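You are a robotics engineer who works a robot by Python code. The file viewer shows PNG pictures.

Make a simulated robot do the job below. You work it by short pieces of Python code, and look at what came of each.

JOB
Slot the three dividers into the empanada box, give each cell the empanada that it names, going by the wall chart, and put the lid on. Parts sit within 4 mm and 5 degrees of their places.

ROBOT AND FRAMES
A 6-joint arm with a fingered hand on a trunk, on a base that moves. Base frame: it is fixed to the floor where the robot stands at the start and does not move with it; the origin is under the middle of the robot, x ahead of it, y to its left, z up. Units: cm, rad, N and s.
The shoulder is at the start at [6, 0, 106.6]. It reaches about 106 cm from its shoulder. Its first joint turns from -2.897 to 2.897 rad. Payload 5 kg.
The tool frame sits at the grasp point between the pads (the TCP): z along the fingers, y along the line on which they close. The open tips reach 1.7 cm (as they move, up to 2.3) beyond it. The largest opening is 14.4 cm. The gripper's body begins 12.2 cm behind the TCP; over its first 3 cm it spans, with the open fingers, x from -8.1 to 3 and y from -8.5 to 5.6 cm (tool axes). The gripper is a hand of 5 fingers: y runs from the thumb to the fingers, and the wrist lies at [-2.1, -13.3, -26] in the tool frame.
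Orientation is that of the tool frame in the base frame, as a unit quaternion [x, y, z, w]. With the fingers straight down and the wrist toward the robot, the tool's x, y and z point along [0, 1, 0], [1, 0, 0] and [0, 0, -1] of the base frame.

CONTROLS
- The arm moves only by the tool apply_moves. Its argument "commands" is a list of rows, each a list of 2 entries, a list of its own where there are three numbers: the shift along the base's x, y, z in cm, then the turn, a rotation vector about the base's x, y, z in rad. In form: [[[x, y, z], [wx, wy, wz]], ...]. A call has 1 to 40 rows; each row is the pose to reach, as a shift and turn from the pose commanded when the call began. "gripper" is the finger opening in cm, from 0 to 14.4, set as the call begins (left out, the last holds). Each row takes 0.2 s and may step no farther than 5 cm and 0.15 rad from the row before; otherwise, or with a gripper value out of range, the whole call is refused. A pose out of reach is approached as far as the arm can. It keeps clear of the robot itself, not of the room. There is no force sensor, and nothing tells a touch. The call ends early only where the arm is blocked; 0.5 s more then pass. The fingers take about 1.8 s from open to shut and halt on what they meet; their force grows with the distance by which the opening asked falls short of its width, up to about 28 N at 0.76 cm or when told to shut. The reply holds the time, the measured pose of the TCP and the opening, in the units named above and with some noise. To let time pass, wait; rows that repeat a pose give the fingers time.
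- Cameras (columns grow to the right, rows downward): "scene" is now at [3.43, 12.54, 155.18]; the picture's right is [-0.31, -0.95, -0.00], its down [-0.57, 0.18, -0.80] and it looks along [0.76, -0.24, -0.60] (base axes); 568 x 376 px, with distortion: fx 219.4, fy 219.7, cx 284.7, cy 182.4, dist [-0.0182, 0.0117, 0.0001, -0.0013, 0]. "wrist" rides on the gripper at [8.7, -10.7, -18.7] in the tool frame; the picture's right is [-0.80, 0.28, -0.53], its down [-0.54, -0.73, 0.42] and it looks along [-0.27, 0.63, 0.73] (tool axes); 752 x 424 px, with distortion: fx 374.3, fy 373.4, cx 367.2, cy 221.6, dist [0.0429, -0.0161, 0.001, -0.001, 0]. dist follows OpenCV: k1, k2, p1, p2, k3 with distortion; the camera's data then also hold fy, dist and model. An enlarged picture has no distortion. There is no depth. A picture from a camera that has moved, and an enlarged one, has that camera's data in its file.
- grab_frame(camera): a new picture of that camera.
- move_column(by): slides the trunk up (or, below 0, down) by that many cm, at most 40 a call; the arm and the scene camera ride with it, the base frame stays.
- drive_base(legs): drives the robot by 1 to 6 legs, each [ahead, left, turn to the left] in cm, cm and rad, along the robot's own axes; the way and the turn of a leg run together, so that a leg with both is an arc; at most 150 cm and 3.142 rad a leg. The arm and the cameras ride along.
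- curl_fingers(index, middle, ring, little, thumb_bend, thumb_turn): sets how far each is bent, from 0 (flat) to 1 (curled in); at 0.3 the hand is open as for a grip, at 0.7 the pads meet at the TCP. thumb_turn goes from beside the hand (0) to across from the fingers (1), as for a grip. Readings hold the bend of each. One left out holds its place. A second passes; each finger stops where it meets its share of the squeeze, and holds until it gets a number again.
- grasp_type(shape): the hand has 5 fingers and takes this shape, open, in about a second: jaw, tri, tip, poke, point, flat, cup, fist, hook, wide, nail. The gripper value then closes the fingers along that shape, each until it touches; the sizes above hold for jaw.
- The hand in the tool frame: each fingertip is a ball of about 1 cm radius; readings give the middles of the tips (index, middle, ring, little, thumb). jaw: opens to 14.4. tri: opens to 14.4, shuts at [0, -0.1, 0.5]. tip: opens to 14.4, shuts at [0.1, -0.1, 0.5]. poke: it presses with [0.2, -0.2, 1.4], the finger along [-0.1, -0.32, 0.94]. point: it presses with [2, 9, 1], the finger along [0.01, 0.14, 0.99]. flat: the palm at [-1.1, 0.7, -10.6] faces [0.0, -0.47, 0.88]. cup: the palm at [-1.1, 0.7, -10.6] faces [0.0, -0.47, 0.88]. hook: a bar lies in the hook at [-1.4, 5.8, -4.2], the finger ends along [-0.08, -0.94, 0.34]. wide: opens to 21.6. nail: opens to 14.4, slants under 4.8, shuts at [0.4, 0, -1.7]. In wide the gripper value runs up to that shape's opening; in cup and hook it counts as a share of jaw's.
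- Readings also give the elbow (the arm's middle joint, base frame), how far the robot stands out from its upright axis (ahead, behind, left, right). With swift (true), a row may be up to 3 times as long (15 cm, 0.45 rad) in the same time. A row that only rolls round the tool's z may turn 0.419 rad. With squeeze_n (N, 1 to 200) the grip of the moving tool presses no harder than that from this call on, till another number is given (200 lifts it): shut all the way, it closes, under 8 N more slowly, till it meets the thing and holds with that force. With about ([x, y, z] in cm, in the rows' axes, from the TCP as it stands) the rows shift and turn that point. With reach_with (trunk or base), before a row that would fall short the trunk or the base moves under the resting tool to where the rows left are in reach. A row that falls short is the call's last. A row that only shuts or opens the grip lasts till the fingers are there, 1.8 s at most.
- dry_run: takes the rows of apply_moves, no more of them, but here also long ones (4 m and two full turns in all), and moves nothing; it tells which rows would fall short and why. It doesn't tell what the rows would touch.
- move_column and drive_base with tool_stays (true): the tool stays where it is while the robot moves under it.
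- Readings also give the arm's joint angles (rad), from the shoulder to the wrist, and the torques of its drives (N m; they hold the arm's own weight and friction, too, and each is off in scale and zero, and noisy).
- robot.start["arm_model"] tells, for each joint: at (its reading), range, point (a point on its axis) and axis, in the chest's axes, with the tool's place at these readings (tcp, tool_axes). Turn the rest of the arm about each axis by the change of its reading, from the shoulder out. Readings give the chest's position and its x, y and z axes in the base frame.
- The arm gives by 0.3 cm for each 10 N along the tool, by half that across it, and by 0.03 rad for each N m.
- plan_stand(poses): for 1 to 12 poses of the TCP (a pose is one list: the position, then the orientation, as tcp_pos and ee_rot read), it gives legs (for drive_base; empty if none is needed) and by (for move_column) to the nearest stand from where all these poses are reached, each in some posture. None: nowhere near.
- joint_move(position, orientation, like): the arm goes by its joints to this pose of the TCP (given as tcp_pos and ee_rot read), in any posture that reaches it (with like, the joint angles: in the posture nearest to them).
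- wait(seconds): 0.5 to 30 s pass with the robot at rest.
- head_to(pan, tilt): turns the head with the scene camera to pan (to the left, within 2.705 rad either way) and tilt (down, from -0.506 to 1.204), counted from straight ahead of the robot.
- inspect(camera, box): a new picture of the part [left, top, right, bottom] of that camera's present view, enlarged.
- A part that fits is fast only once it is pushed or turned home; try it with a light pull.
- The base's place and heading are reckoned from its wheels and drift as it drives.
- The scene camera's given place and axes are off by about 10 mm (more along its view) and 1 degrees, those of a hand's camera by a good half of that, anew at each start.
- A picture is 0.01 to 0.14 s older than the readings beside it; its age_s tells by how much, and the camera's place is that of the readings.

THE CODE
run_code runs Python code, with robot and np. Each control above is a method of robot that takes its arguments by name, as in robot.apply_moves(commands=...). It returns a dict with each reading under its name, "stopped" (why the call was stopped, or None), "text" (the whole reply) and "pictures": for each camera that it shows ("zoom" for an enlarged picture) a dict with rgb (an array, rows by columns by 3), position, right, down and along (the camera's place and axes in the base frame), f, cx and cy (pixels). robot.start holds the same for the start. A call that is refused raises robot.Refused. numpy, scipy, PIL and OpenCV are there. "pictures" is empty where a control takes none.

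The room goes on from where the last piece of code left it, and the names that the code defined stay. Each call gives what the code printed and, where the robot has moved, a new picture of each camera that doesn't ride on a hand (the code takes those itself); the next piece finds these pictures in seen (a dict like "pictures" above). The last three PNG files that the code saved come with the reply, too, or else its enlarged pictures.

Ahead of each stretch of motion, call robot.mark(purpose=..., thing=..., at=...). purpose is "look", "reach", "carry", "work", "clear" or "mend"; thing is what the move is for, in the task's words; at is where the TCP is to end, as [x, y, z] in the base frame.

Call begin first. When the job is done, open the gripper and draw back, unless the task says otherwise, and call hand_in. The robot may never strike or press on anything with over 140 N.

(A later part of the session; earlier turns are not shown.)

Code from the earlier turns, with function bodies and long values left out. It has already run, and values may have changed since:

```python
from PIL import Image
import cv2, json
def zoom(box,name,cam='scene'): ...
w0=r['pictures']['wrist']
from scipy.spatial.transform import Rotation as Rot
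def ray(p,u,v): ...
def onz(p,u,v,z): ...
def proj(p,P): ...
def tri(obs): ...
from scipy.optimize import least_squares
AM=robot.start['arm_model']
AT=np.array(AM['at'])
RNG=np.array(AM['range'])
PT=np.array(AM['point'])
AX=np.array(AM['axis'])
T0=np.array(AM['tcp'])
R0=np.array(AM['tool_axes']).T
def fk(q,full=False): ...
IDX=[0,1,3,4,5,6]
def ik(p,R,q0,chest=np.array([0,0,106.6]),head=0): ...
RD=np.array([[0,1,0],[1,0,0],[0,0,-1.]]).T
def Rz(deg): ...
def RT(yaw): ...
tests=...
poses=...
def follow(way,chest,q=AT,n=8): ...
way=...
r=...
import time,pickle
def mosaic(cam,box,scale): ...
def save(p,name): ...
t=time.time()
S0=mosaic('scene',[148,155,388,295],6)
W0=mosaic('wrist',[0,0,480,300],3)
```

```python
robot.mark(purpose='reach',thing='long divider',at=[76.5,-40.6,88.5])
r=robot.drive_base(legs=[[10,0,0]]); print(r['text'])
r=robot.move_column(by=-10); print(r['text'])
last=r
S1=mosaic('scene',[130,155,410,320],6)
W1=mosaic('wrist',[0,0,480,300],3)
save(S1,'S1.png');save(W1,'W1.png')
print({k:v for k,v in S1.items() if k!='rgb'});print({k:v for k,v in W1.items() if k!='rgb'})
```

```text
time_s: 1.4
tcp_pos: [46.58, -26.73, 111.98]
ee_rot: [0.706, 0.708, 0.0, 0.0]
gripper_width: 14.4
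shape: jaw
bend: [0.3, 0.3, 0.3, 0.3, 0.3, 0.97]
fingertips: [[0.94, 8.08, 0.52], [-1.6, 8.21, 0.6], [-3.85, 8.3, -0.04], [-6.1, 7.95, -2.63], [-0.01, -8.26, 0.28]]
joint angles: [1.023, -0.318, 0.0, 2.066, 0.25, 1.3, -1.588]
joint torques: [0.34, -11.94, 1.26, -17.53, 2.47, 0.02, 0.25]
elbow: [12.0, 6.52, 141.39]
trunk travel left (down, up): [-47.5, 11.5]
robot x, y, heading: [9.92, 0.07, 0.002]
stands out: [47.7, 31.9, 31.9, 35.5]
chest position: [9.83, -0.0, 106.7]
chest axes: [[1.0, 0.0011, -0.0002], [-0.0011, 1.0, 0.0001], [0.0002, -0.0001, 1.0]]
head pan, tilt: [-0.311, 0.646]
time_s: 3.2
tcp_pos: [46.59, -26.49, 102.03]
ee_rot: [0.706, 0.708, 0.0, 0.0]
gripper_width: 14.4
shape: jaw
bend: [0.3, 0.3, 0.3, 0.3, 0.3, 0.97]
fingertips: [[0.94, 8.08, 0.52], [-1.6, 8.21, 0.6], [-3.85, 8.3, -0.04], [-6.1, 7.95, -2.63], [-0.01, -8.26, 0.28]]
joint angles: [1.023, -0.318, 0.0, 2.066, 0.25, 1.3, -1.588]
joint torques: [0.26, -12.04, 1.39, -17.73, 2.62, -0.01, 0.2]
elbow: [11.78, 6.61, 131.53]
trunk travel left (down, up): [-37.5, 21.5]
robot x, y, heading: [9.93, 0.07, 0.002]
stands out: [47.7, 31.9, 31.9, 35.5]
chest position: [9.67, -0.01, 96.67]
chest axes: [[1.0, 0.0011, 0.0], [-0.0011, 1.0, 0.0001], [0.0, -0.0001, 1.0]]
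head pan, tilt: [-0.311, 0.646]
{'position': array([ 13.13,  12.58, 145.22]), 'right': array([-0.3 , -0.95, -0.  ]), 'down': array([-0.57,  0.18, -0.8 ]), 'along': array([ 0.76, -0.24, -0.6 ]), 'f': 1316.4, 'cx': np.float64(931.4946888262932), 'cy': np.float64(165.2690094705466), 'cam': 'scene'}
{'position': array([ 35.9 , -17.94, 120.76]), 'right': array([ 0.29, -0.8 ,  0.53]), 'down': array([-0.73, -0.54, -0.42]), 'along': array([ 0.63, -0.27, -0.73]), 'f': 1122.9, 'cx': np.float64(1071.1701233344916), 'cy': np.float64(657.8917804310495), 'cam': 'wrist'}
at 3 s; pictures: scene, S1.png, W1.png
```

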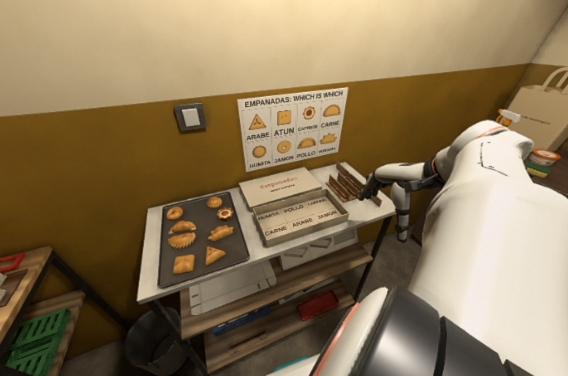

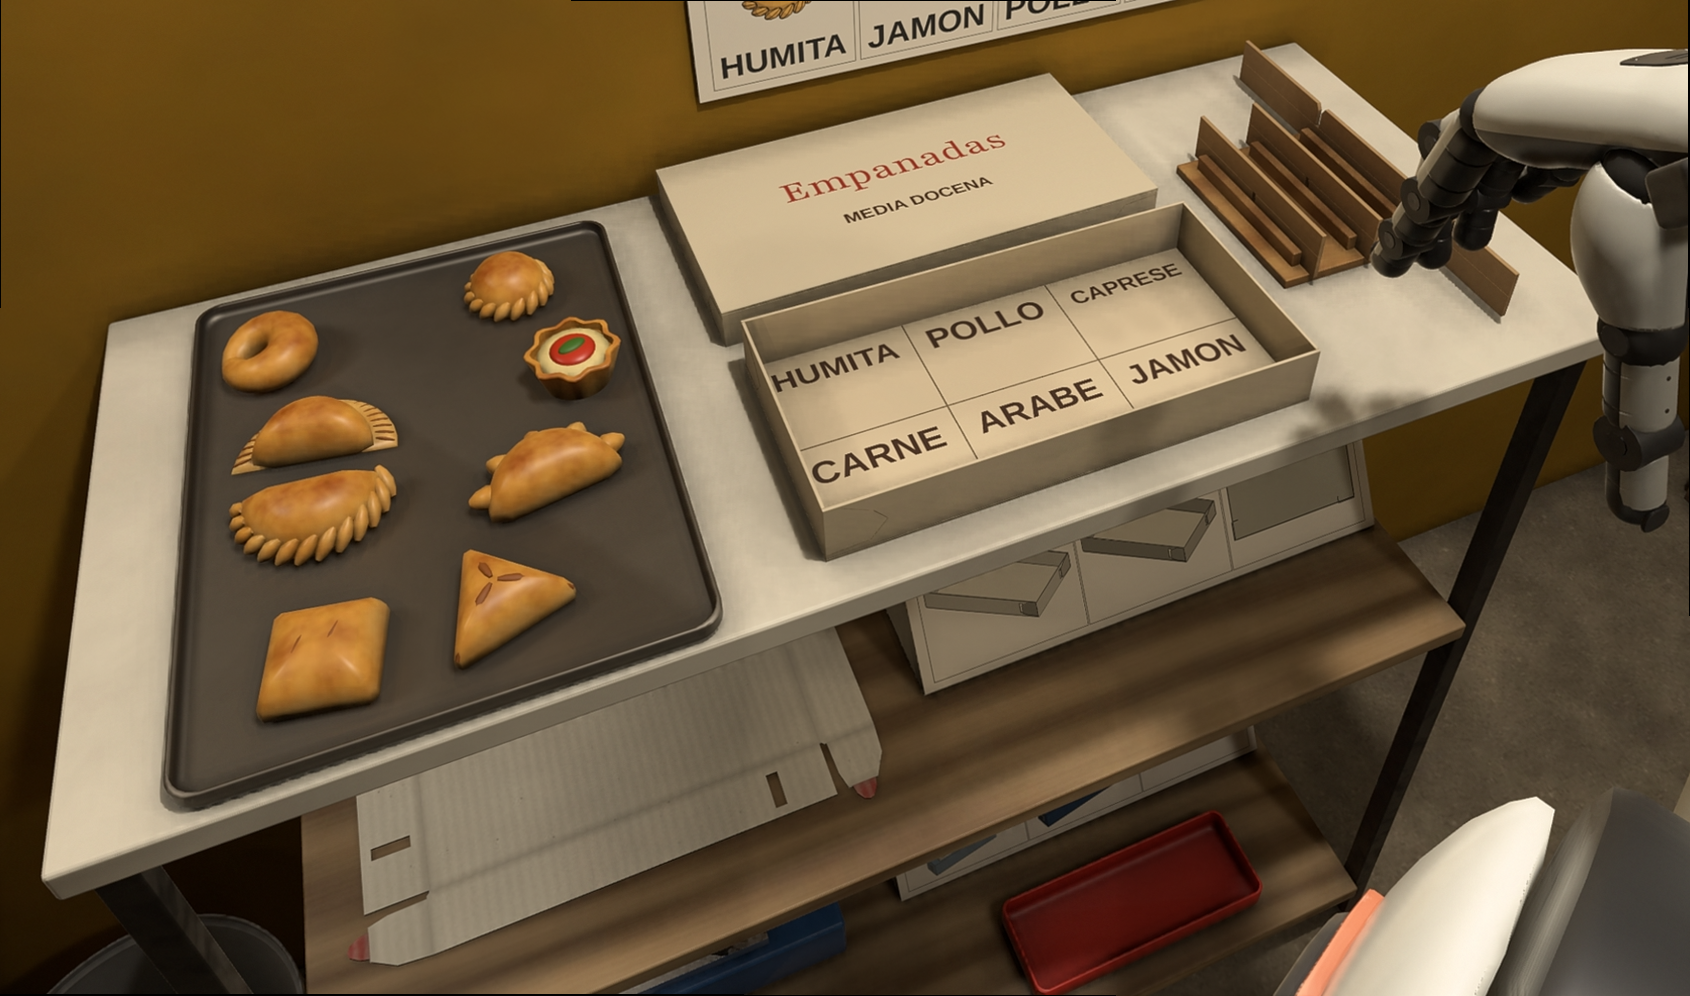

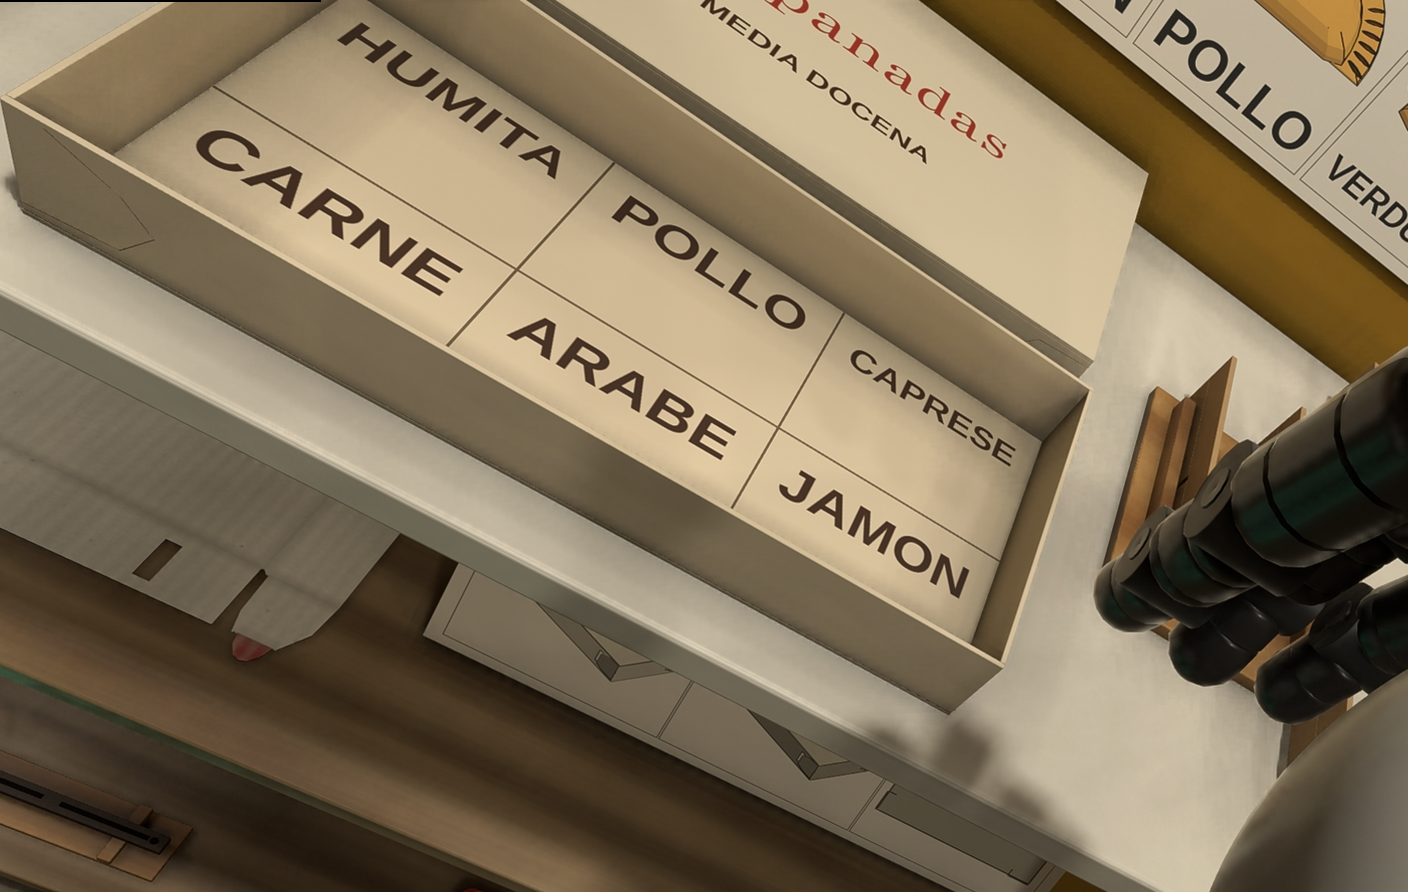

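```python
from scipy.ndimage import map_coordinates, gaussian_filter
P=dict(zt=84.8,bx=65.8,by=-10.2,ba=0.075,bL=15.6,bW=7.8,bH=4.5,bt=0.2,bf=0.2,bd=5.15,
 lx=83.4,ly=-8.4,la=0.06,lL=16,lW=8.2,lH=3.0,
 d0x=76.6,d0y=-40.6,d0a=0.085,d1x=75.9,d1y=-31.6,d1a=0.09,d2x=76.4,d2y=-36.1,d2a=0.09,dL=15.3,dS=7.45,dH=4.0,dz=0.6,dt=0.3,
 ox=0,oy=0,oa=0)
for c in 'ws':
    for i in range(6): P[c+str(i)]=0.
PRI={}
for i in range(3): PRI['w%d'%i]=(0,.4);PRI['w%d'%(i+3)]=(0,.007);PRI['s%d'%i]=(0,.8);PRI['s%d'%(i+3)]=(0,.012)
PRI.update(ox=(0,.3),oy=(0,.2),oa=(0,.004))
VIEWS={}
def addview(name,p,old=False):
    p['name']=name;p['old']=old;VIEWS[name]=p
    for i in range(6):
        P[name+'_%d'%i]=0.;PRI[name+'_%d'%i]=(0,.05 if i<3 else .001)
    g=p['rgb'].astype(np.float32).mean(2); p['g']=gaussian_filter(g,0.8)
def cam(p,P_=None):
    Q=P if P_ is None else P_
    c=p['cam'][0];R=np.stack([p['right'],p['down'],p['along']],1)
    u,_,vt=np.linalg.svd(R);R=u@vt
    d=np.array([Q[c+str(i)] for i in range(6)])
    n=p.get('name')
    if n and n+'_0' in Q: d=d+np.array([Q[n+'_%d'%i] for i in range(6)])
    o=p['position']+R@d[:3];R=R@Rot.from_rotvec(d[3:]).as_matrix()
    if p.get('old'):
        Ro=Rot.from_euler('z',Q['oa']).as_matrix();o=Ro@o+[Q['ox'],Q['oy'],0];R=Ro@R
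    q=dict(position=o,right=R[:,0],down=R[:,1],along=R[:,2],f=p['f'],cx=p['cx'],cy=p['cy'])
    for k in('fy','dist'):
        if k in p:q[k]=p[k]
    return q
def frame(x,y,a,z):
    c,s=np.cos(a),np.sin(a)
    return lambda u,v,w: np.array([x+c*u-s*v,y+s*u+c*v,z+w])
def boxpts(Q):
    F=frame(Q['bx'],Q['by'],Q['ba'],Q['zt']);L,W,H,t,f,d=[Q[k] for k in('bL','bW','bH','bt','bf','bd')]
    return dict(NL=F(-W,L,H),FL=F(W,L,H),FR=F(W,-L,H),NR=F(-W,-L,H),NLb=F(-W,L,0),NRb=F(-W,-L,0),c1=F(0,d,f),c2=F(0,-d,f),e1=F(W-t,d,f),e2=F(W-t,-d,f),eR=F(0,-L+t,f),eL=F(0,L-t,f),FRi=F(W-t,-L+t,f),FLi=F(W-t,L-t,f))
def allpts(Q):
    o=boxpts(Q)
    F=frame(Q['lx'],Q['ly'],Q['la'],Q['zt']);L,W,H=Q['lL'],Q['lW'],Q['lH']
    o.update(lNL=F(-W,L,H),lFL=F(W,L,H),lFR=F(W,-L,H),lNR=F(-W,-L,H),lNLb=F(-W,L,0))
    for i in range(3):
        F=frame(Q['d%dx'%i],Q['d%dy'%i],Q['d%da'%i],Q['zt']+Q['dz']);L=Q['dL'] if i==0 else Q['dS']
        o['d%dF'%i]=F(L,0,Q['dH']);o['d%dN'%i]=F(-L,0,Q['dH']);o['d%dNb'%i]=F(-L,0,0);o['d%dFb'%i]=F(L,0,0)
    return o
for n,p,old in(('S0',S0,True),('W0',W0,True),('S1',S1,False),('W1',W1,False)): addview(n,p,old)
CL={'S0':dict(NL=(683,493),FL=(618,332),FR=(1003,229),NR=(1110,358),NLb=(687,536),NRb=(1104,398),c1=(794,405),c2=(925,364),e1=(757,336),e2=(882,299),eR=(1045,329),lNL=(600,326),lFL=(544,200),lFR=(892,111),lNR=(982,216),lNLb=(604,352),d0F=(1070,82),d0N=(1286,293),d0Nb=(1275,326),d1F=(1024,151),d1N=(1121,259),d1Nb=(1115,292),d2F=(1072,140),d2N=(1172,243),d2Nb=(1165,276)),
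'W0':dict(NL=(268,197),FL=(488,23),FR=(1039,393),NR=(964,601),NLb=(266,268),NRb=(926,639),c1=(602,303),c2=(795,423),e1=(668,220),e2=(846,333),eR=(966,525),eL=(385,174),lFR=(1093,216),lNR=(1043,372),lNL=(492,12),d0F=(1283,370),d0Nb=(1183,763),d1F=(1158,367),d2F=(1216,407)),
'S1':dict(NL=(822,511),FL=(741,321),FR=(1184,203),NR=(1320,353),NLb=(826,560),NRb=(1309,399),c1=(947,406),c2=(1098,360),e1=(902,325),e2=(1044,285),eR=(1238,318),lNL=(721,313),lFL=(656,171),lFR=(1049,73),lNR=(1157,188),lNLb=(726,344),d0F=(1248,41),d0N=(1518,276),d0Nb=(1503,317),d1F=(1202,117),d1N=(1326,238),d1Nb=(1315,279),d2F=(1255,103)),
'W1':dict(NL=(1,96),FR=(1091,388),NR=(1004,667),NLb=(21,209),NRb=(950,714),c1=(517,269),c2=(779,428),e1=(614,161),e2=(844,313),eR=(1000,561),eL=(213,87),lFR=(1148,175),lNR=(1093,362),d1F=(1234,356))}
def solve(resfun,keys,loss='soft_l1',show=True):
    x0=np.array([P[k] for k in keys],float)
    def f(x):
        Q=dict(P);Q.update(zip(keys,x))
        return np.r_[resfun(Q),[(Q[k]-PRI[k][0])/PRI[k][1] for k in keys if k in PRI]]
    s=least_squares(f,x0,loss=loss,f_scale=2,x_scale='jac')
    P.update(zip(keys,map(float,s.x)))
    sd=np.sqrt(np.diag(np.linalg.pinv(s.jac.T@s.jac)))
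    if show: print('rms',np.sqrt(np.mean(s.fun**2)),'; '.join('%s %.3f±%.3f'%(k,P[k],e) for k,e in zip(keys,sd) if '_' not in k))
    return s
def clres(Q):
    A=allpts(Q);r=[]
    for n,c in CL.items():
        q=cam(VIEWS[n],Q);r.append((proj(q,[A[k] for k in c])-np.array(list(c.values()))).ravel()/1.0)
    return np.concatenate(r)
PRI.update(bt=(.2,.03),bf=(.2,.1))
s=solve(clres,[k for k in P if k!='dt'])
```

```text
rms 0.7064819570510515 zt 86.995±0.492; bx 65.971±0.497; by -10.456±0.439; ba 0.083±0.006; bL 15.432±0.122; bW 7.756±0.072; bH 3.993±0.043; bt 0.191±0.017; bf 0.090±0.035; bd 5.147±0.044; lx 84.735±0.640; ly -8.326±0.506; la 0.110±0.007; lL 15.875±0.132; lW 8.186±0.094; lH 2.690±0.068; d0x 76.719±0.611; d0y -40.400±0.531; d0a 0.080±0.007; d1x 75.916±0.590; d1y -31.422±0.501; d1a 0.082±0.008; d2x 76.399±0.598; d2y -35.980±0.515; d2a 0.082±0.009; dL 15.308±0.160; dS 7.468±0.084; dH 3.464±0.070; dz 0.849±0.162; ox -0.200±0.115; oy 0.109±0.112; oa 0.001±0.001; w0 -0.216±0.385; w1 -0.008±0.369; w2 0.121±0.373; w3 0.007±0.004; w4 0.004±0.003; w5 0.005±0.005; s0 0.596±0.458; s1 -0.741±0.412; s2 -0.423±0.469; s3 0.009±0.003; s4 -0.005±0.005; s5 -0.002±0.004
at 3 s; pictures: none, as the robot has not moved
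```

```python
from scipy.spatial.transform import Slerp
CMD={'p':np.array([46.62,-26.6,102.02]),'R':Rot.from_euler('z',0.001).as_matrix()@RD}
LOG=[]
def rows_to(way,step=3.5,rstep=0.13,ease=True,p0=None,R0_=None):
    # way: list of (p,R); one flowing path, corners rounded
    p0=CMD['p'];R0_=CMD['R']
    ps=[p0]+[np.array(w[0],float) for w in way];Rs=Rot.from_matrix([R0_]+[w[1] for w in way])
    seg=[]
    for i in range(len(way)):
        st=way[i][2] if len(way[i])>2 else step
        seg.append(max(np.linalg.norm(ps[i+1]-ps[i])/st,(Rs[i+1]*Rs[i].inv()).magnitude()/rstep,1e-3))
    cum=np.r_[0,np.cumsum(seg)];T=cum[-1]
    if ease and T>2:
        n=int(np.ceil(T))+1;w=np.ones(n);w[0]=w[-1]=.5;ts=np.cumsum(w)/w.sum()*T
    else:
        n=max(1,int(np.ceil(T-1e-6)));ts=np.arange(1,n+1)/n*T
    ts=np.minimum(ts,T);sl=Slerp(cum,Rs);ps=np.array(ps)
    rows=[]
    for t in ts:
        p=np.array([np.interp(t,cum,ps[:,k]) for k in range(3)]);R=sl(t)
        rows.append([(p-p0).round(4).tolist(),(R*Rs[0].inv()).as_rotvec().round(5).tolist()])
    return rows
def brief(r):
    R=Rot.from_quat(r['ee_rot']).as_matrix();e=Rot.from_matrix(R@CMD['R'].T).as_rotvec()
    print('t',r['time_s'],'stop',r['stopped'],'tcp',r['tcp_pos'],'cmd',CMD['p'],'rot err',e.round(3).tolist(),'w',r['gripper_width'],'\n  q',r['joint angles'],'tau',r['joint torques'],'chest',r['chest position'],'\n  tips',r['fingertips'],'bend',r['bend'])
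def go(way,step=3.5,rstep=0.13,hold=0,ease=True,**kw):
    global last
    rows=rows_to(way,step,rstep,ease);rows+= [rows[-1]]*hold
    r=robot.apply_moves(commands=rows,**kw);last=r
    CMD['p']=np.array(way[-1][0],float);CMD['R']=way[-1][1]
    LOG.append((dict(CMD),{k:v for k,v in r.items() if k!='pictures'}));brief(r)
    if r['stopped']: print(r['text'])
    return r
def dry(way,**kw):
    print(robot.dry_run(commands=rows_to(way,**kw))['text'])
dry([([62,-33.5,101],RT(-42)),([76.7,-40.4,97],RT(-85.4)),([76.7,-40.4,90.5],RT(-85.4))])
robot.mark(purpose='reach',thing='long divider',at=[76.7,-40.4,90.5])
r=robot.grasp_type(shape='tri');print(r['fingertips'],r['bend'],r['tcp_pos'])
r=go([([62,-33.5,101],RT(-42))],gripper=2.4)
W2=mosaic('wrist',[0,0,752,424],2.4);save(W2,'W2.png')
print({k:v for k,v in W2.items() if k!='rgb'})
```

```text
every row is in reach
fingertips at the last pose, as now bent (base frame): [[78.3, -48.4, 90.0], [75.8, -48.7, 89.9], [73.5, -49.0, 90.5], [71.3, -48.8, 93.1], [76.1, -32.1, 90.2]]
[[1.24, 8.07, 0.43], [-1.29, 8.2, 0.56], [-3.53, -1.0, -7.55], [-5.22, -1.27, -8.11], [-0.01, -8.26, 0.28]] [0.31, 0.3, 0.94, 0.93, 0.31, 0.97] [46.58, -26.49, 102.01]
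t 6.7 stop None tcp [61.65, -33.41, 100.92] cmd [ 62.  -33.5 101. ] rot err [0.0, 0.0, -0.002] w 2.44 
  q [0.648, -0.04, 0.0, 1.833, -0.295, 0.82, -0.082] tau [0.63, -19.73, 1.5, -18.82, 0.15, -1.97, 0.19] chest [9.71, -0.02, 96.67] 
  tips [[1.2, 2.16, 0.63], [-1.3, 2.24, 0.52], [-3.46, -1.03, -7.95], [-5.23, -1.2, -8.78], [0.03, -2.3, 0.45]] bend [0.63, 0.63, 0.95, 0.96, 0.63, 1.0]
{'position': array([ 59.73, -19.92, 119.69]), 'right': array([-0.32, -0.78,  0.53]), 'down': array([-0.9 ,  0.09, -0.42]), 'along': array([ 0.29, -0.62, -0.73]), 'f': 898.32, 'cx': np.float64(856.8179131041985), 'cy': np.float64(527.273002994285), 'cam': 'wrist'}
at 7 s; pictures: scene, W2.png
```

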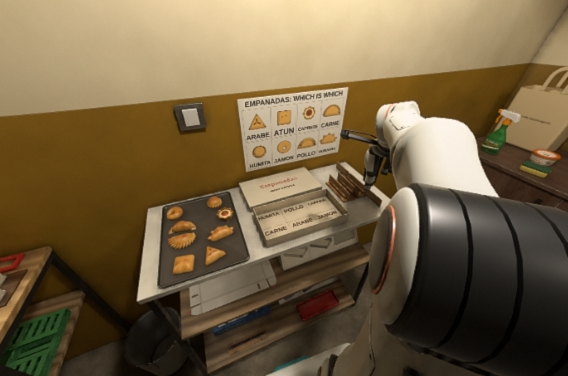

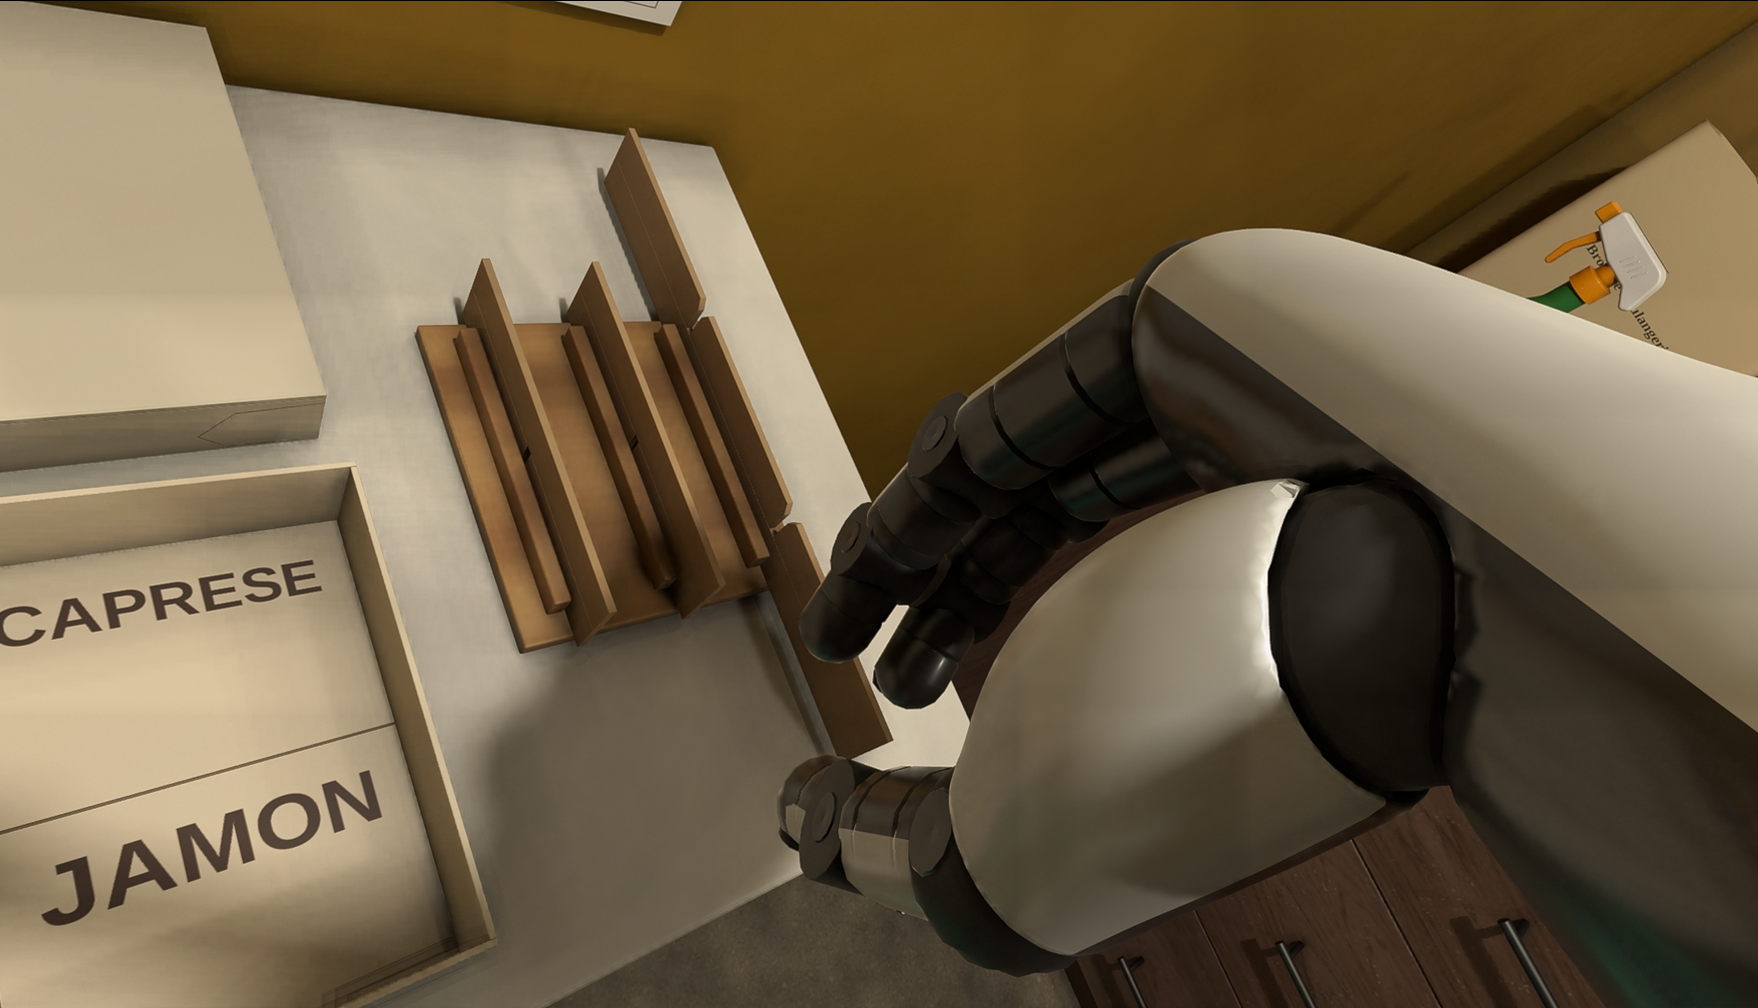

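```python
addview('W2',W2)
CL['W2']=dict(FR=(355,465),NR=(496,943),eR=(395,723),FRi=(336,520),lFR=(206,27),lNR=(326,396),d0F=(632,129),d0N=(890,740),d1F=(486,259),d1N=(614,613),d1Nb=(581,645),d2F=(596,262),d2N=(722,586),d2Nb=(684,619),d0Fb=(605,180),d1Fb=(464,311),d2Fb=(566,314))
s=solve(clres,[k for k in P if k!='dt'])
CAMT=np.array([8.7,-10.7,-18.7])
def toolpose(p):
    # tool pose implied by a wrist picture's nominal camera pose
    Rc=np.stack([p['right'],p['down'],p['along']],1);u,_,vt=np.linalg.svd(Rc);Rc=u@vt
    R=Rc@RCT.T
    return p['position']-R@CAMT,R
Rc0=np.stack([w0['right'],w0['down'],w0['along']],1);u,_,vt=np.linalg.svd(Rc0);RCT=RD.T@(u@vt)
print(RCT)
for p in (W0,W1,W2):
    t,R=toolpose(p);print(t,Rot.from_matrix(R@RD.T).as_rotvec().round(4).tolist())
def draw(p,pts=(),balls=(),lines=(),crop=None,up=1,name='o.png'):
    q=cam(p);im=p['rgb']
    x0,y0=0,0
    if crop: x0,y0,x1,y1=crop;im=im[y0:y1,x0:x1]
    im=cv2.resize(im,None,fx=up,fy=up,interpolation=cv2.INTER_CUBIC) if up!=1 else im.copy()
    T=lambda X:(((proj(q,X)-[x0,y0]+.5)*up-.5)*16).round().astype(int)
    for X in pts: cv2.circle(im,tuple(map(int,T(X)[0])),40,(0,255,0),1,cv2.LINE_AA,4)
    for X,rad in balls:
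        d=np.array(X)-q['position'];d/=np.linalg.norm(d);a=np.cross(d,[0,0,1]);a/=np.linalg.norm(a);b=np.cross(d,a)
        th=np.linspace(0,2*np.pi,40)[:,None]
        cv2.polylines(im,[T(np.array(X)+rad*(np.cos(th)*a+np.sin(th)*b))],True,(0,255,255),1,cv2.LINE_AA,4)
    for L in lines: cv2.polylines(im,[T(L)],False,(0,255,0),1,cv2.LINE_AA,4)
    save(im,name);return im
t,R=toolpose(W2)
draw(W2,balls=[(t+R@np.array(f),1) for f in last['fingertips']],crop=(700,480,1100,960),up=2)
S2=mosaic('scene',[320,110,415,215],6);addview('S2',S2)
draw(S2,balls=[(t+R@np.array(f),1) for f in last['fingertips']],up=2,name='o2.png');
```

```text
rms 0.8368322402579906 zt 86.641±0.452; bx 66.062±0.262; by -10.926±0.260; ba 0.084±0.005; bL 15.510±0.092; bW 7.759±0.053; bH 4.015±0.038; bt 0.184±0.015; bf 0.098±0.034; bd 5.170±0.034; lx 84.860±0.364; ly -8.798±0.317; la 0.109±0.005; lL 15.930±0.098; lW 8.215±0.068; lH 2.705±0.061; d0x 77.049±0.247; d0y -41.160±0.210; d0a 0.083±0.006; d1x 76.227±0.250; d1y -32.116±0.215; d1a 0.087±0.006; d2x 76.601±0.244; d2y -36.619±0.211; d2a 0.083±0.006; dL 15.350±0.114; dS 7.521±0.057; dH 3.553±0.043; dz 0.652±0.076; ox -0.215±0.105; oy 0.153±0.109; oa 0.000±0.001; w0 0.128±0.281; w1 0.176±0.240; w2 0.272±0.311; w3 0.003±0.003; w4 0.004±0.003; w5 0.003±0.004; s0 0.819±0.401; s1 -0.815±0.383; s2 -0.344±0.450; s3 0.008±0.002; s4 -0.004±0.004; s5 -0.004±0.004
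[[-0.8  -0.54 -0.27]
 [ 0.28 -0.73  0.63]
 [-0.53  0.42  0.73]]
[ 36.94 -26.9  112.  ] [0.0, 0.0, 0.0]
[ 46.63 -26.6  102.06] [0.0004, -0.0005, 0.003]
[ 61.9  -33.54 100.99] [0.0014, -0.0025, -0.7336]
at 7 s; pictures: o.png, o2.png
```

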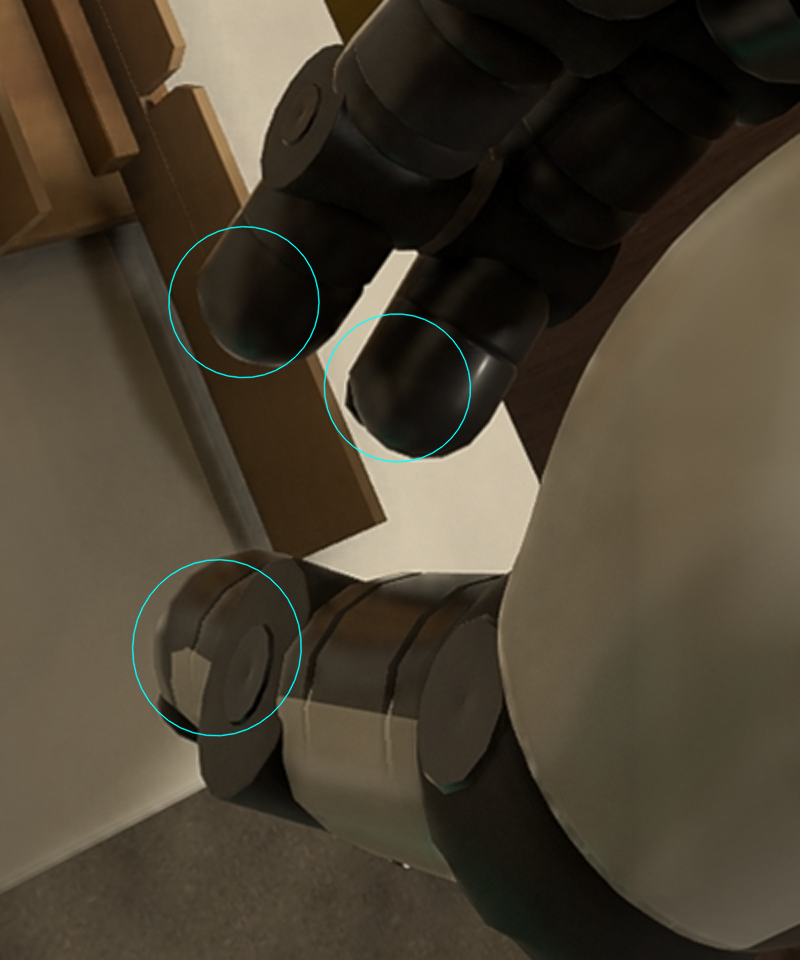

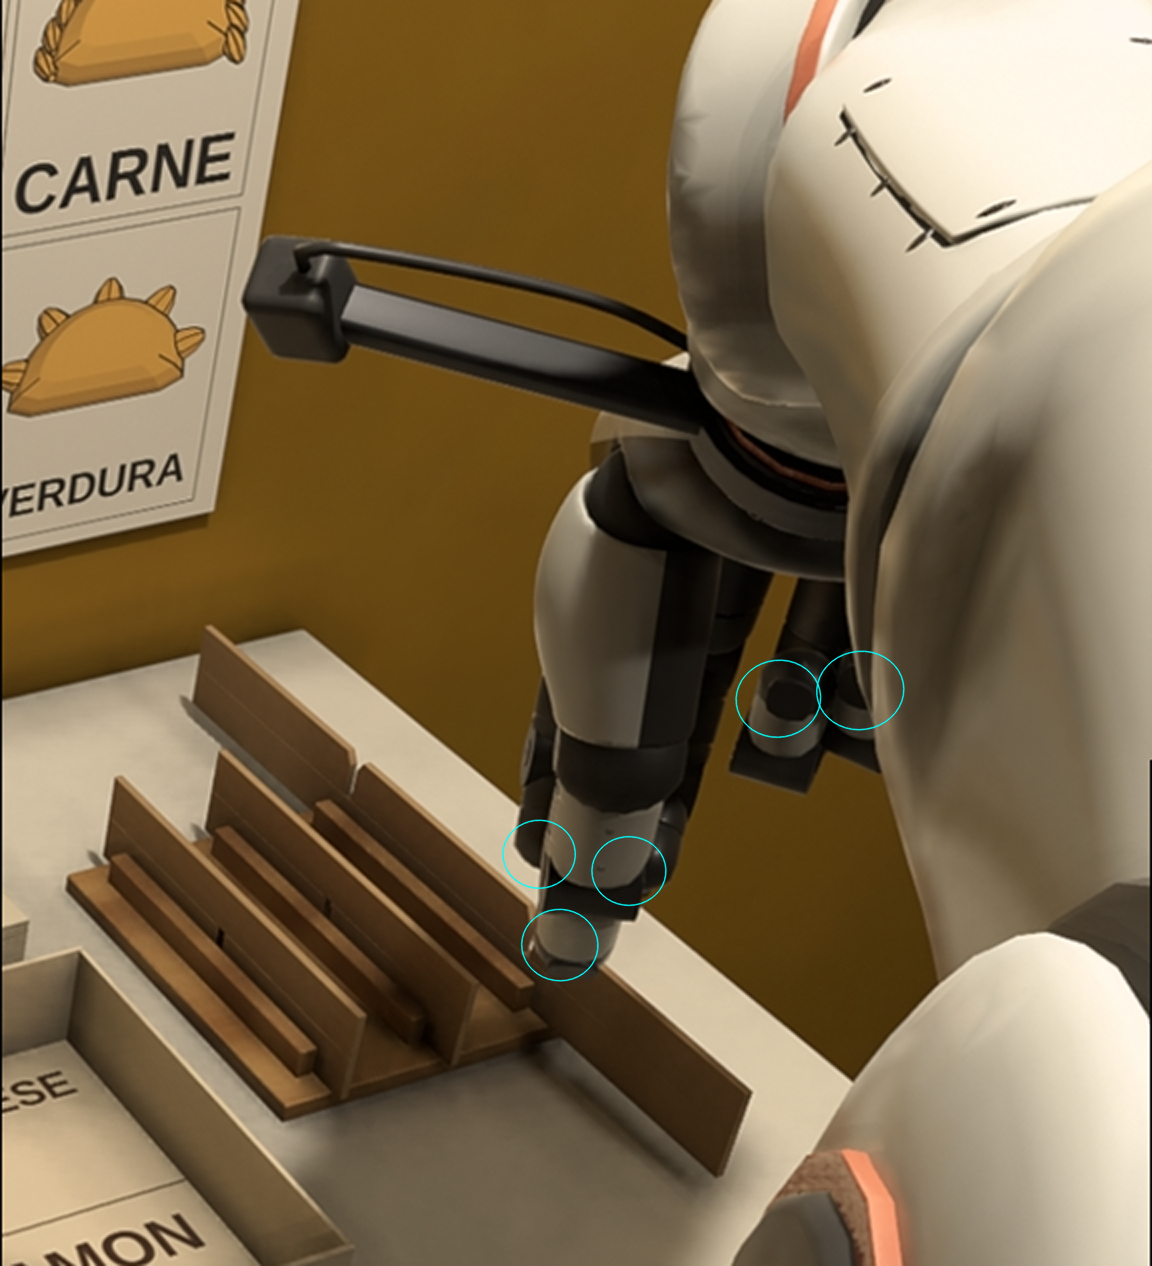

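```python
for k in list(PRI):
    if '_' in k: PRI[k]=(0,.1 if int(k[-1])<3 else .002)
r=go([([74,-39.8,98.5],RT(-77)),([77,-41.1,95.5],RT(-85.2))])
W3=mosaic('wrist',[0,0,752,424],2.4);addview('W3',W3)
t,R=toolpose(W3);print(t,Rot.from_matrix(R@CMD['R'].T).as_rotvec().round(4).tolist())
for c,r_ in LOG:
    a,b=fk(r_['joint angles']);print('fk',a+[9.72,0,96.67],Rot.from_matrix(b@c['R'].T).as_rotvec().round(4).tolist())
A=allpts(P)
draw(W3,pts=list(A.values()));
```

```text
t 9.3 stop None tcp [77.06, -40.85, 95.62] cmd [ 77.  -41.1  95.5] rot err [0.002, -0.004, 0.0] w 2.51 
  q [0.449, 0.595, 0.0, 1.117, -0.983, 1.346, 0.838] tau [0.39, -33.14, 1.51, -18.14, -1.8, -1.28, 0.25] chest [9.87, 0.07, 96.74] 
  tips [[1.37, 2.21, 0.5], [-1.3, 2.24, 0.52], [-3.46, -1.03, -7.95], [-5.23, -1.2, -8.78], [0.03, -2.3, 0.45]] bend [0.63, 0.63, 0.95, 0.96, 0.63, 1.0]
[ 77.23 -41.    95.74] [0.0014, -0.0035, 0.003]
fk [ 61.63 -33.55 100.97] [-0.0007, -0.0015, -0.0028]
fk [ 76.92 -40.93  95.87] [0.0016, -0.0045, -0.001]
at 9 s; pictures: scene, o.png
```

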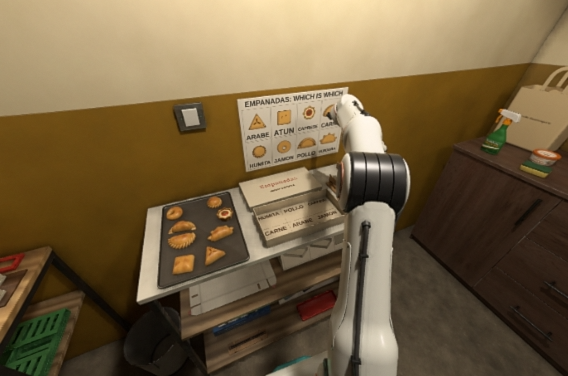

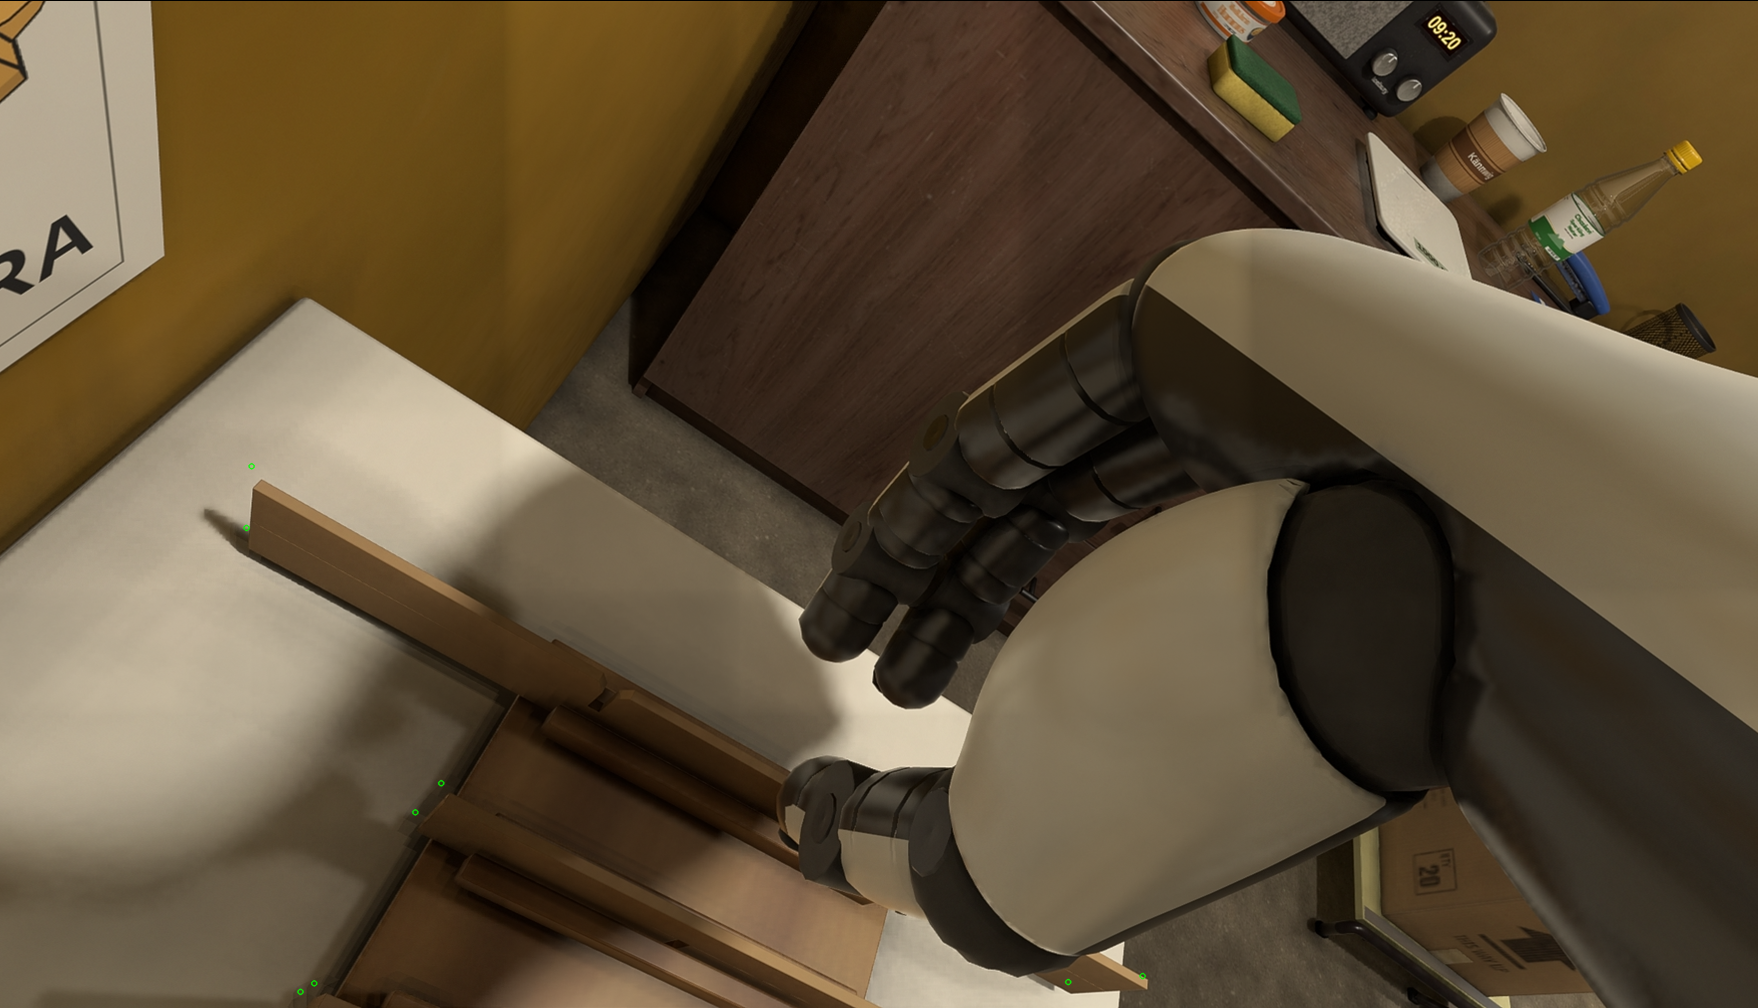

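```python
FREE={}
def allpts(Q):
    o=boxpts(Q)
    F=frame(Q['lx'],Q['ly'],Q['la'],Q['zt']);L,W,H=Q['lL'],Q['lW'],Q['lH']
    o.update(lNL=F(-W,L,H),lFL=F(W,L,H),lFR=F(W,-L,H),lNR=F(-W,-L,H),lNLb=F(-W,L,0),lNRb=F(-W,-L,0))
    for i in range(3):
        F=frame(Q['d%dx'%i],Q['d%dy'%i],Q['d%da'%i],Q['zt']+Q['dz']);L=Q['dL'] if i==0 else Q['dS'];h=Q['dt']/2
        o['d%dF'%i]=F(L,0,Q['dH']);o['d%dN'%i]=F(-L,0,Q['dH']);o['d%dNb'%i]=F(-L,h,0);o['d%dFb'%i]=F(L,h,0)
    for k in FREE: o[k]=np.array([Q[k+'x'],Q[k+'y'],Q[k+'z']+Q['zt']])
    return o
def addfree(k,obs):
    X,e=tri([(cam(VIEWS[n]),*uv) for n,uv in obs.items()]);print(k,X,e)
    FREE[k]=1;P[k+'x'],P[k+'y'],P[k+'z']=X[0],X[1],X[2]-P['zt']
    for n,uv in obs.items(): CL.setdefault(n,{})[k]=uv
CL['W3']=dict(d0F=(261,484),d0N=(1147,982),d0Fb=(249,547),d0Nb=(1071,992),d2F=(453,797),d2Fb=(422,832))
CL['W2']['lNRb']=(318,438)
CL['S2']=dict(d0F=(105,313),d0N=(374,545),d0Nb=(359,587),d1F=(60,388),d1N=(181,509),d2F=(111,375),FR=(40,475),NR=(177,624))
addfree('chart',dict(W3=(164,256),W2=(669,26),S0=(1074,30),W0=(1342,331),S2=(107,256)))
addfree('tFR',dict(W3=(305,297),W2=(713,147),S1=(1298,43),S0=(1116,81),S2=(152,314)))
addfree('rackFL',dict(W2=(417,326),W1=(1157,387),W0=(1098,391),S1=(1177,167),S0=(1003,194),S2=(33,437)))
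PRI['tFRz']=(0,.1)
s=solve(clres,[k for k in P if k!='dt'])
def report():
    A=allpts(P)
    for n,c in CL.items():
        e=proj(cam(VIEWS[n]),[A[k] for k in c])-np.array(list(c.values()))
        print(n,np.array([P[n+'_%d'%i]*(1 if i<3 else 100) for i in range(6)]),' '.join('%s(%.0f,%.0f)'%(k,*x) for k,x in zip(c,e) if np.abs(x).max()>1.8))
report()
t,R=toolpose(W3)
draw(W3,balls=[(t+R@np.array(f),1) for f in last['fingertips']],crop=(700,480,1100,960),up=2);
```

```text
chart [ 96.06 -41.72  93.81] [0.17, 0.09, 0.11, 0.08, 0.01]
tFR [ 96.64 -47.5   86.84] [0.17, 0.11, 0.13, 0.07, 0.07]
rackFL [ 83.11 -29.59  87.13] [0.05, 0.02, 0.04, 0.06, 0.02, 0.12]
rms 0.8144953555773055 zt 86.517±0.437; bx 65.954±0.222; by -10.538±0.251; ba 0.085±0.005; bL 15.534±0.090; bW 7.768±0.050; bH 4.030±0.038; bt 0.186±0.015; bf 0.115±0.034; bd 5.177±0.033; lx 84.691±0.294; ly -8.370±0.293; la 0.111±0.005; lL 15.935±0.094; lW 8.212±0.060; lH 2.786±0.052; d0x 76.957±0.165; d0y -40.801±0.149; d0a 0.088±0.005; d1x 76.128±0.178; d1y -31.771±0.173; d1a 0.091±0.005; d2x 76.498±0.168; d2y -36.282±0.160; d2a 0.087±0.005; dL 15.313±0.098; dS 7.505±0.049; dH 3.491±0.037; dz 0.781±0.066; ox -0.192±0.131; oy 0.069±0.126; oa 0.001±0.002; w0 -0.193±0.286; w1 0.144±0.234; w2 0.049±0.303; w3 0.003±0.003; w4 0.005±0.003; w5 0.003±0.004; s0 0.512±0.411; s1 -0.604±0.374; s2 -0.590±0.469; s3 0.007±0.002; s4 -0.004±0.004; s5 -0.005±0.003; chartx 96.586±0.284; charty -41.596±0.230; chartz 6.863±0.099; tFRx 97.137±0.286; tFRy -47.454±0.236; tFRz -0.144±0.094; rackFLx 83.045±0.242; rackFLy -29.188±0.209; rackFLz 0.492±0.112
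S0 [ 0.02  0.01 -0.02  0.07  0.1   0.1 ] d1N(2,-1) d2Nb(-1,2)
W0 [-0.04 -0.01  0.01  0.12 -0.16 -0.  ] FL(-3,-1) d0Nb(0,-4)
S1 [-0.01 -0.01  0.03 -0.03 -0.07 -0.15] eR(-2,0)
W1 [-0.05  0.02  0.14  0.1  -0.01  0.03] eL(0,-2)
W2 [ 0.07  0.07 -0.04 -0.15 -0.14 -0.39] FR(-0,-2) d1Nb(-2,1) d1Fb(-2,2)
W3 [ 0.   -0.02 -0.02 -0.01  0.09  0.07] 
S2 [-0.01 -0.   -0.02 -0.02 -0.04  0.02]
at 9 s; pictures: o.png
```

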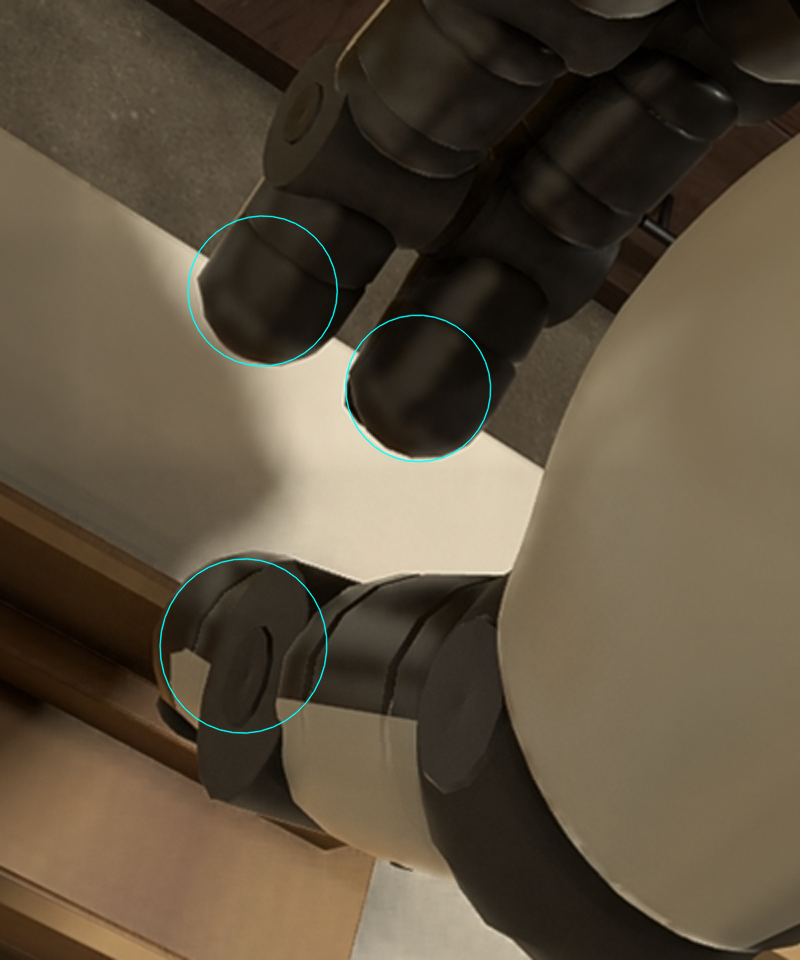

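```python
TIPOBS=[([1.28,2.19,0.56],(836,626.5)),([-1.3,2.24,0.52],(909.5,673.5)),([0.03,-2.3,0.45],(820,800))]
TOOLCAM=dict(position=CAMT,right=RCT[:,0],down=RCT[:,1],along=RCT[:,2],f=W3['f'],cx=W3['cx'],cy=W3['cy'],cam='wrist')
def tipres(Q):
    q=cam(TOOLCAM,Q)
    return ((proj(q,[a for a,b in TIPOBS])-np.array([b for a,b in TIPOBS]))/4).ravel()
def allres(Q): return np.r_[clres(Q),tipres(Q)]
s=solve(allres,[k for k in P if k!='dt']);print(tipres(P)*4)
print('div top',P['zt']+P['dz']+P['dH'])
Z=mosaic('wrist',[80,170,330,330],6);save(Z,'z.png')
```

```text
rms 0.8085966849253401 zt 86.511±0.170; bx 65.926±0.130; by -10.520±0.178; ba 0.086±0.004; bL 15.537±0.065; bW 7.769±0.036; bH 4.031±0.035; bt 0.186±0.015; bf 0.115±0.034; bd 5.177±0.025; lx 84.664±0.171; ly -8.338±0.215; la 0.111±0.004; lL 15.938±0.068; lW 8.213±0.048; lH 2.787±0.050; d0x 76.953±0.090; d0y -40.781±0.114; d0a 0.089±0.004; d1x 76.118±0.091; d1y -31.749±0.131; d1a 0.091±0.004; d2x 76.491±0.087; d2y -36.261±0.122; d2a 0.087±0.004; dL 15.316±0.070; dS 7.506±0.035; dH 3.492±0.033; dz 0.781±0.066; ox -0.194±0.126; oy 0.064±0.125; oa 0.001±0.002; w0 -0.195±0.076; w1 0.168±0.093; w2 0.033±0.254; w3 0.003±0.002; w4 0.004±0.002; w5 0.002±0.003; s0 0.546±0.290; s1 -0.580±0.190; s2 -0.630±0.430; s3 0.007±0.002; s4 -0.005±0.003; s5 -0.005±0.003; chartx 96.587±0.177; charty -41.561±0.176; chartz 6.864±0.095; tFRx 97.142±0.186; tFRy -47.419±0.182; tFRz -0.144±0.094; rackFLx 83.033±0.159; rackFLy -29.160±0.160; rackFLz 0.492±0.112
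[-2.71  0.28  0.1  -0.98  2.23  0.65]
div top 90.7832240363966
at 9 s; pictures: z.png
```

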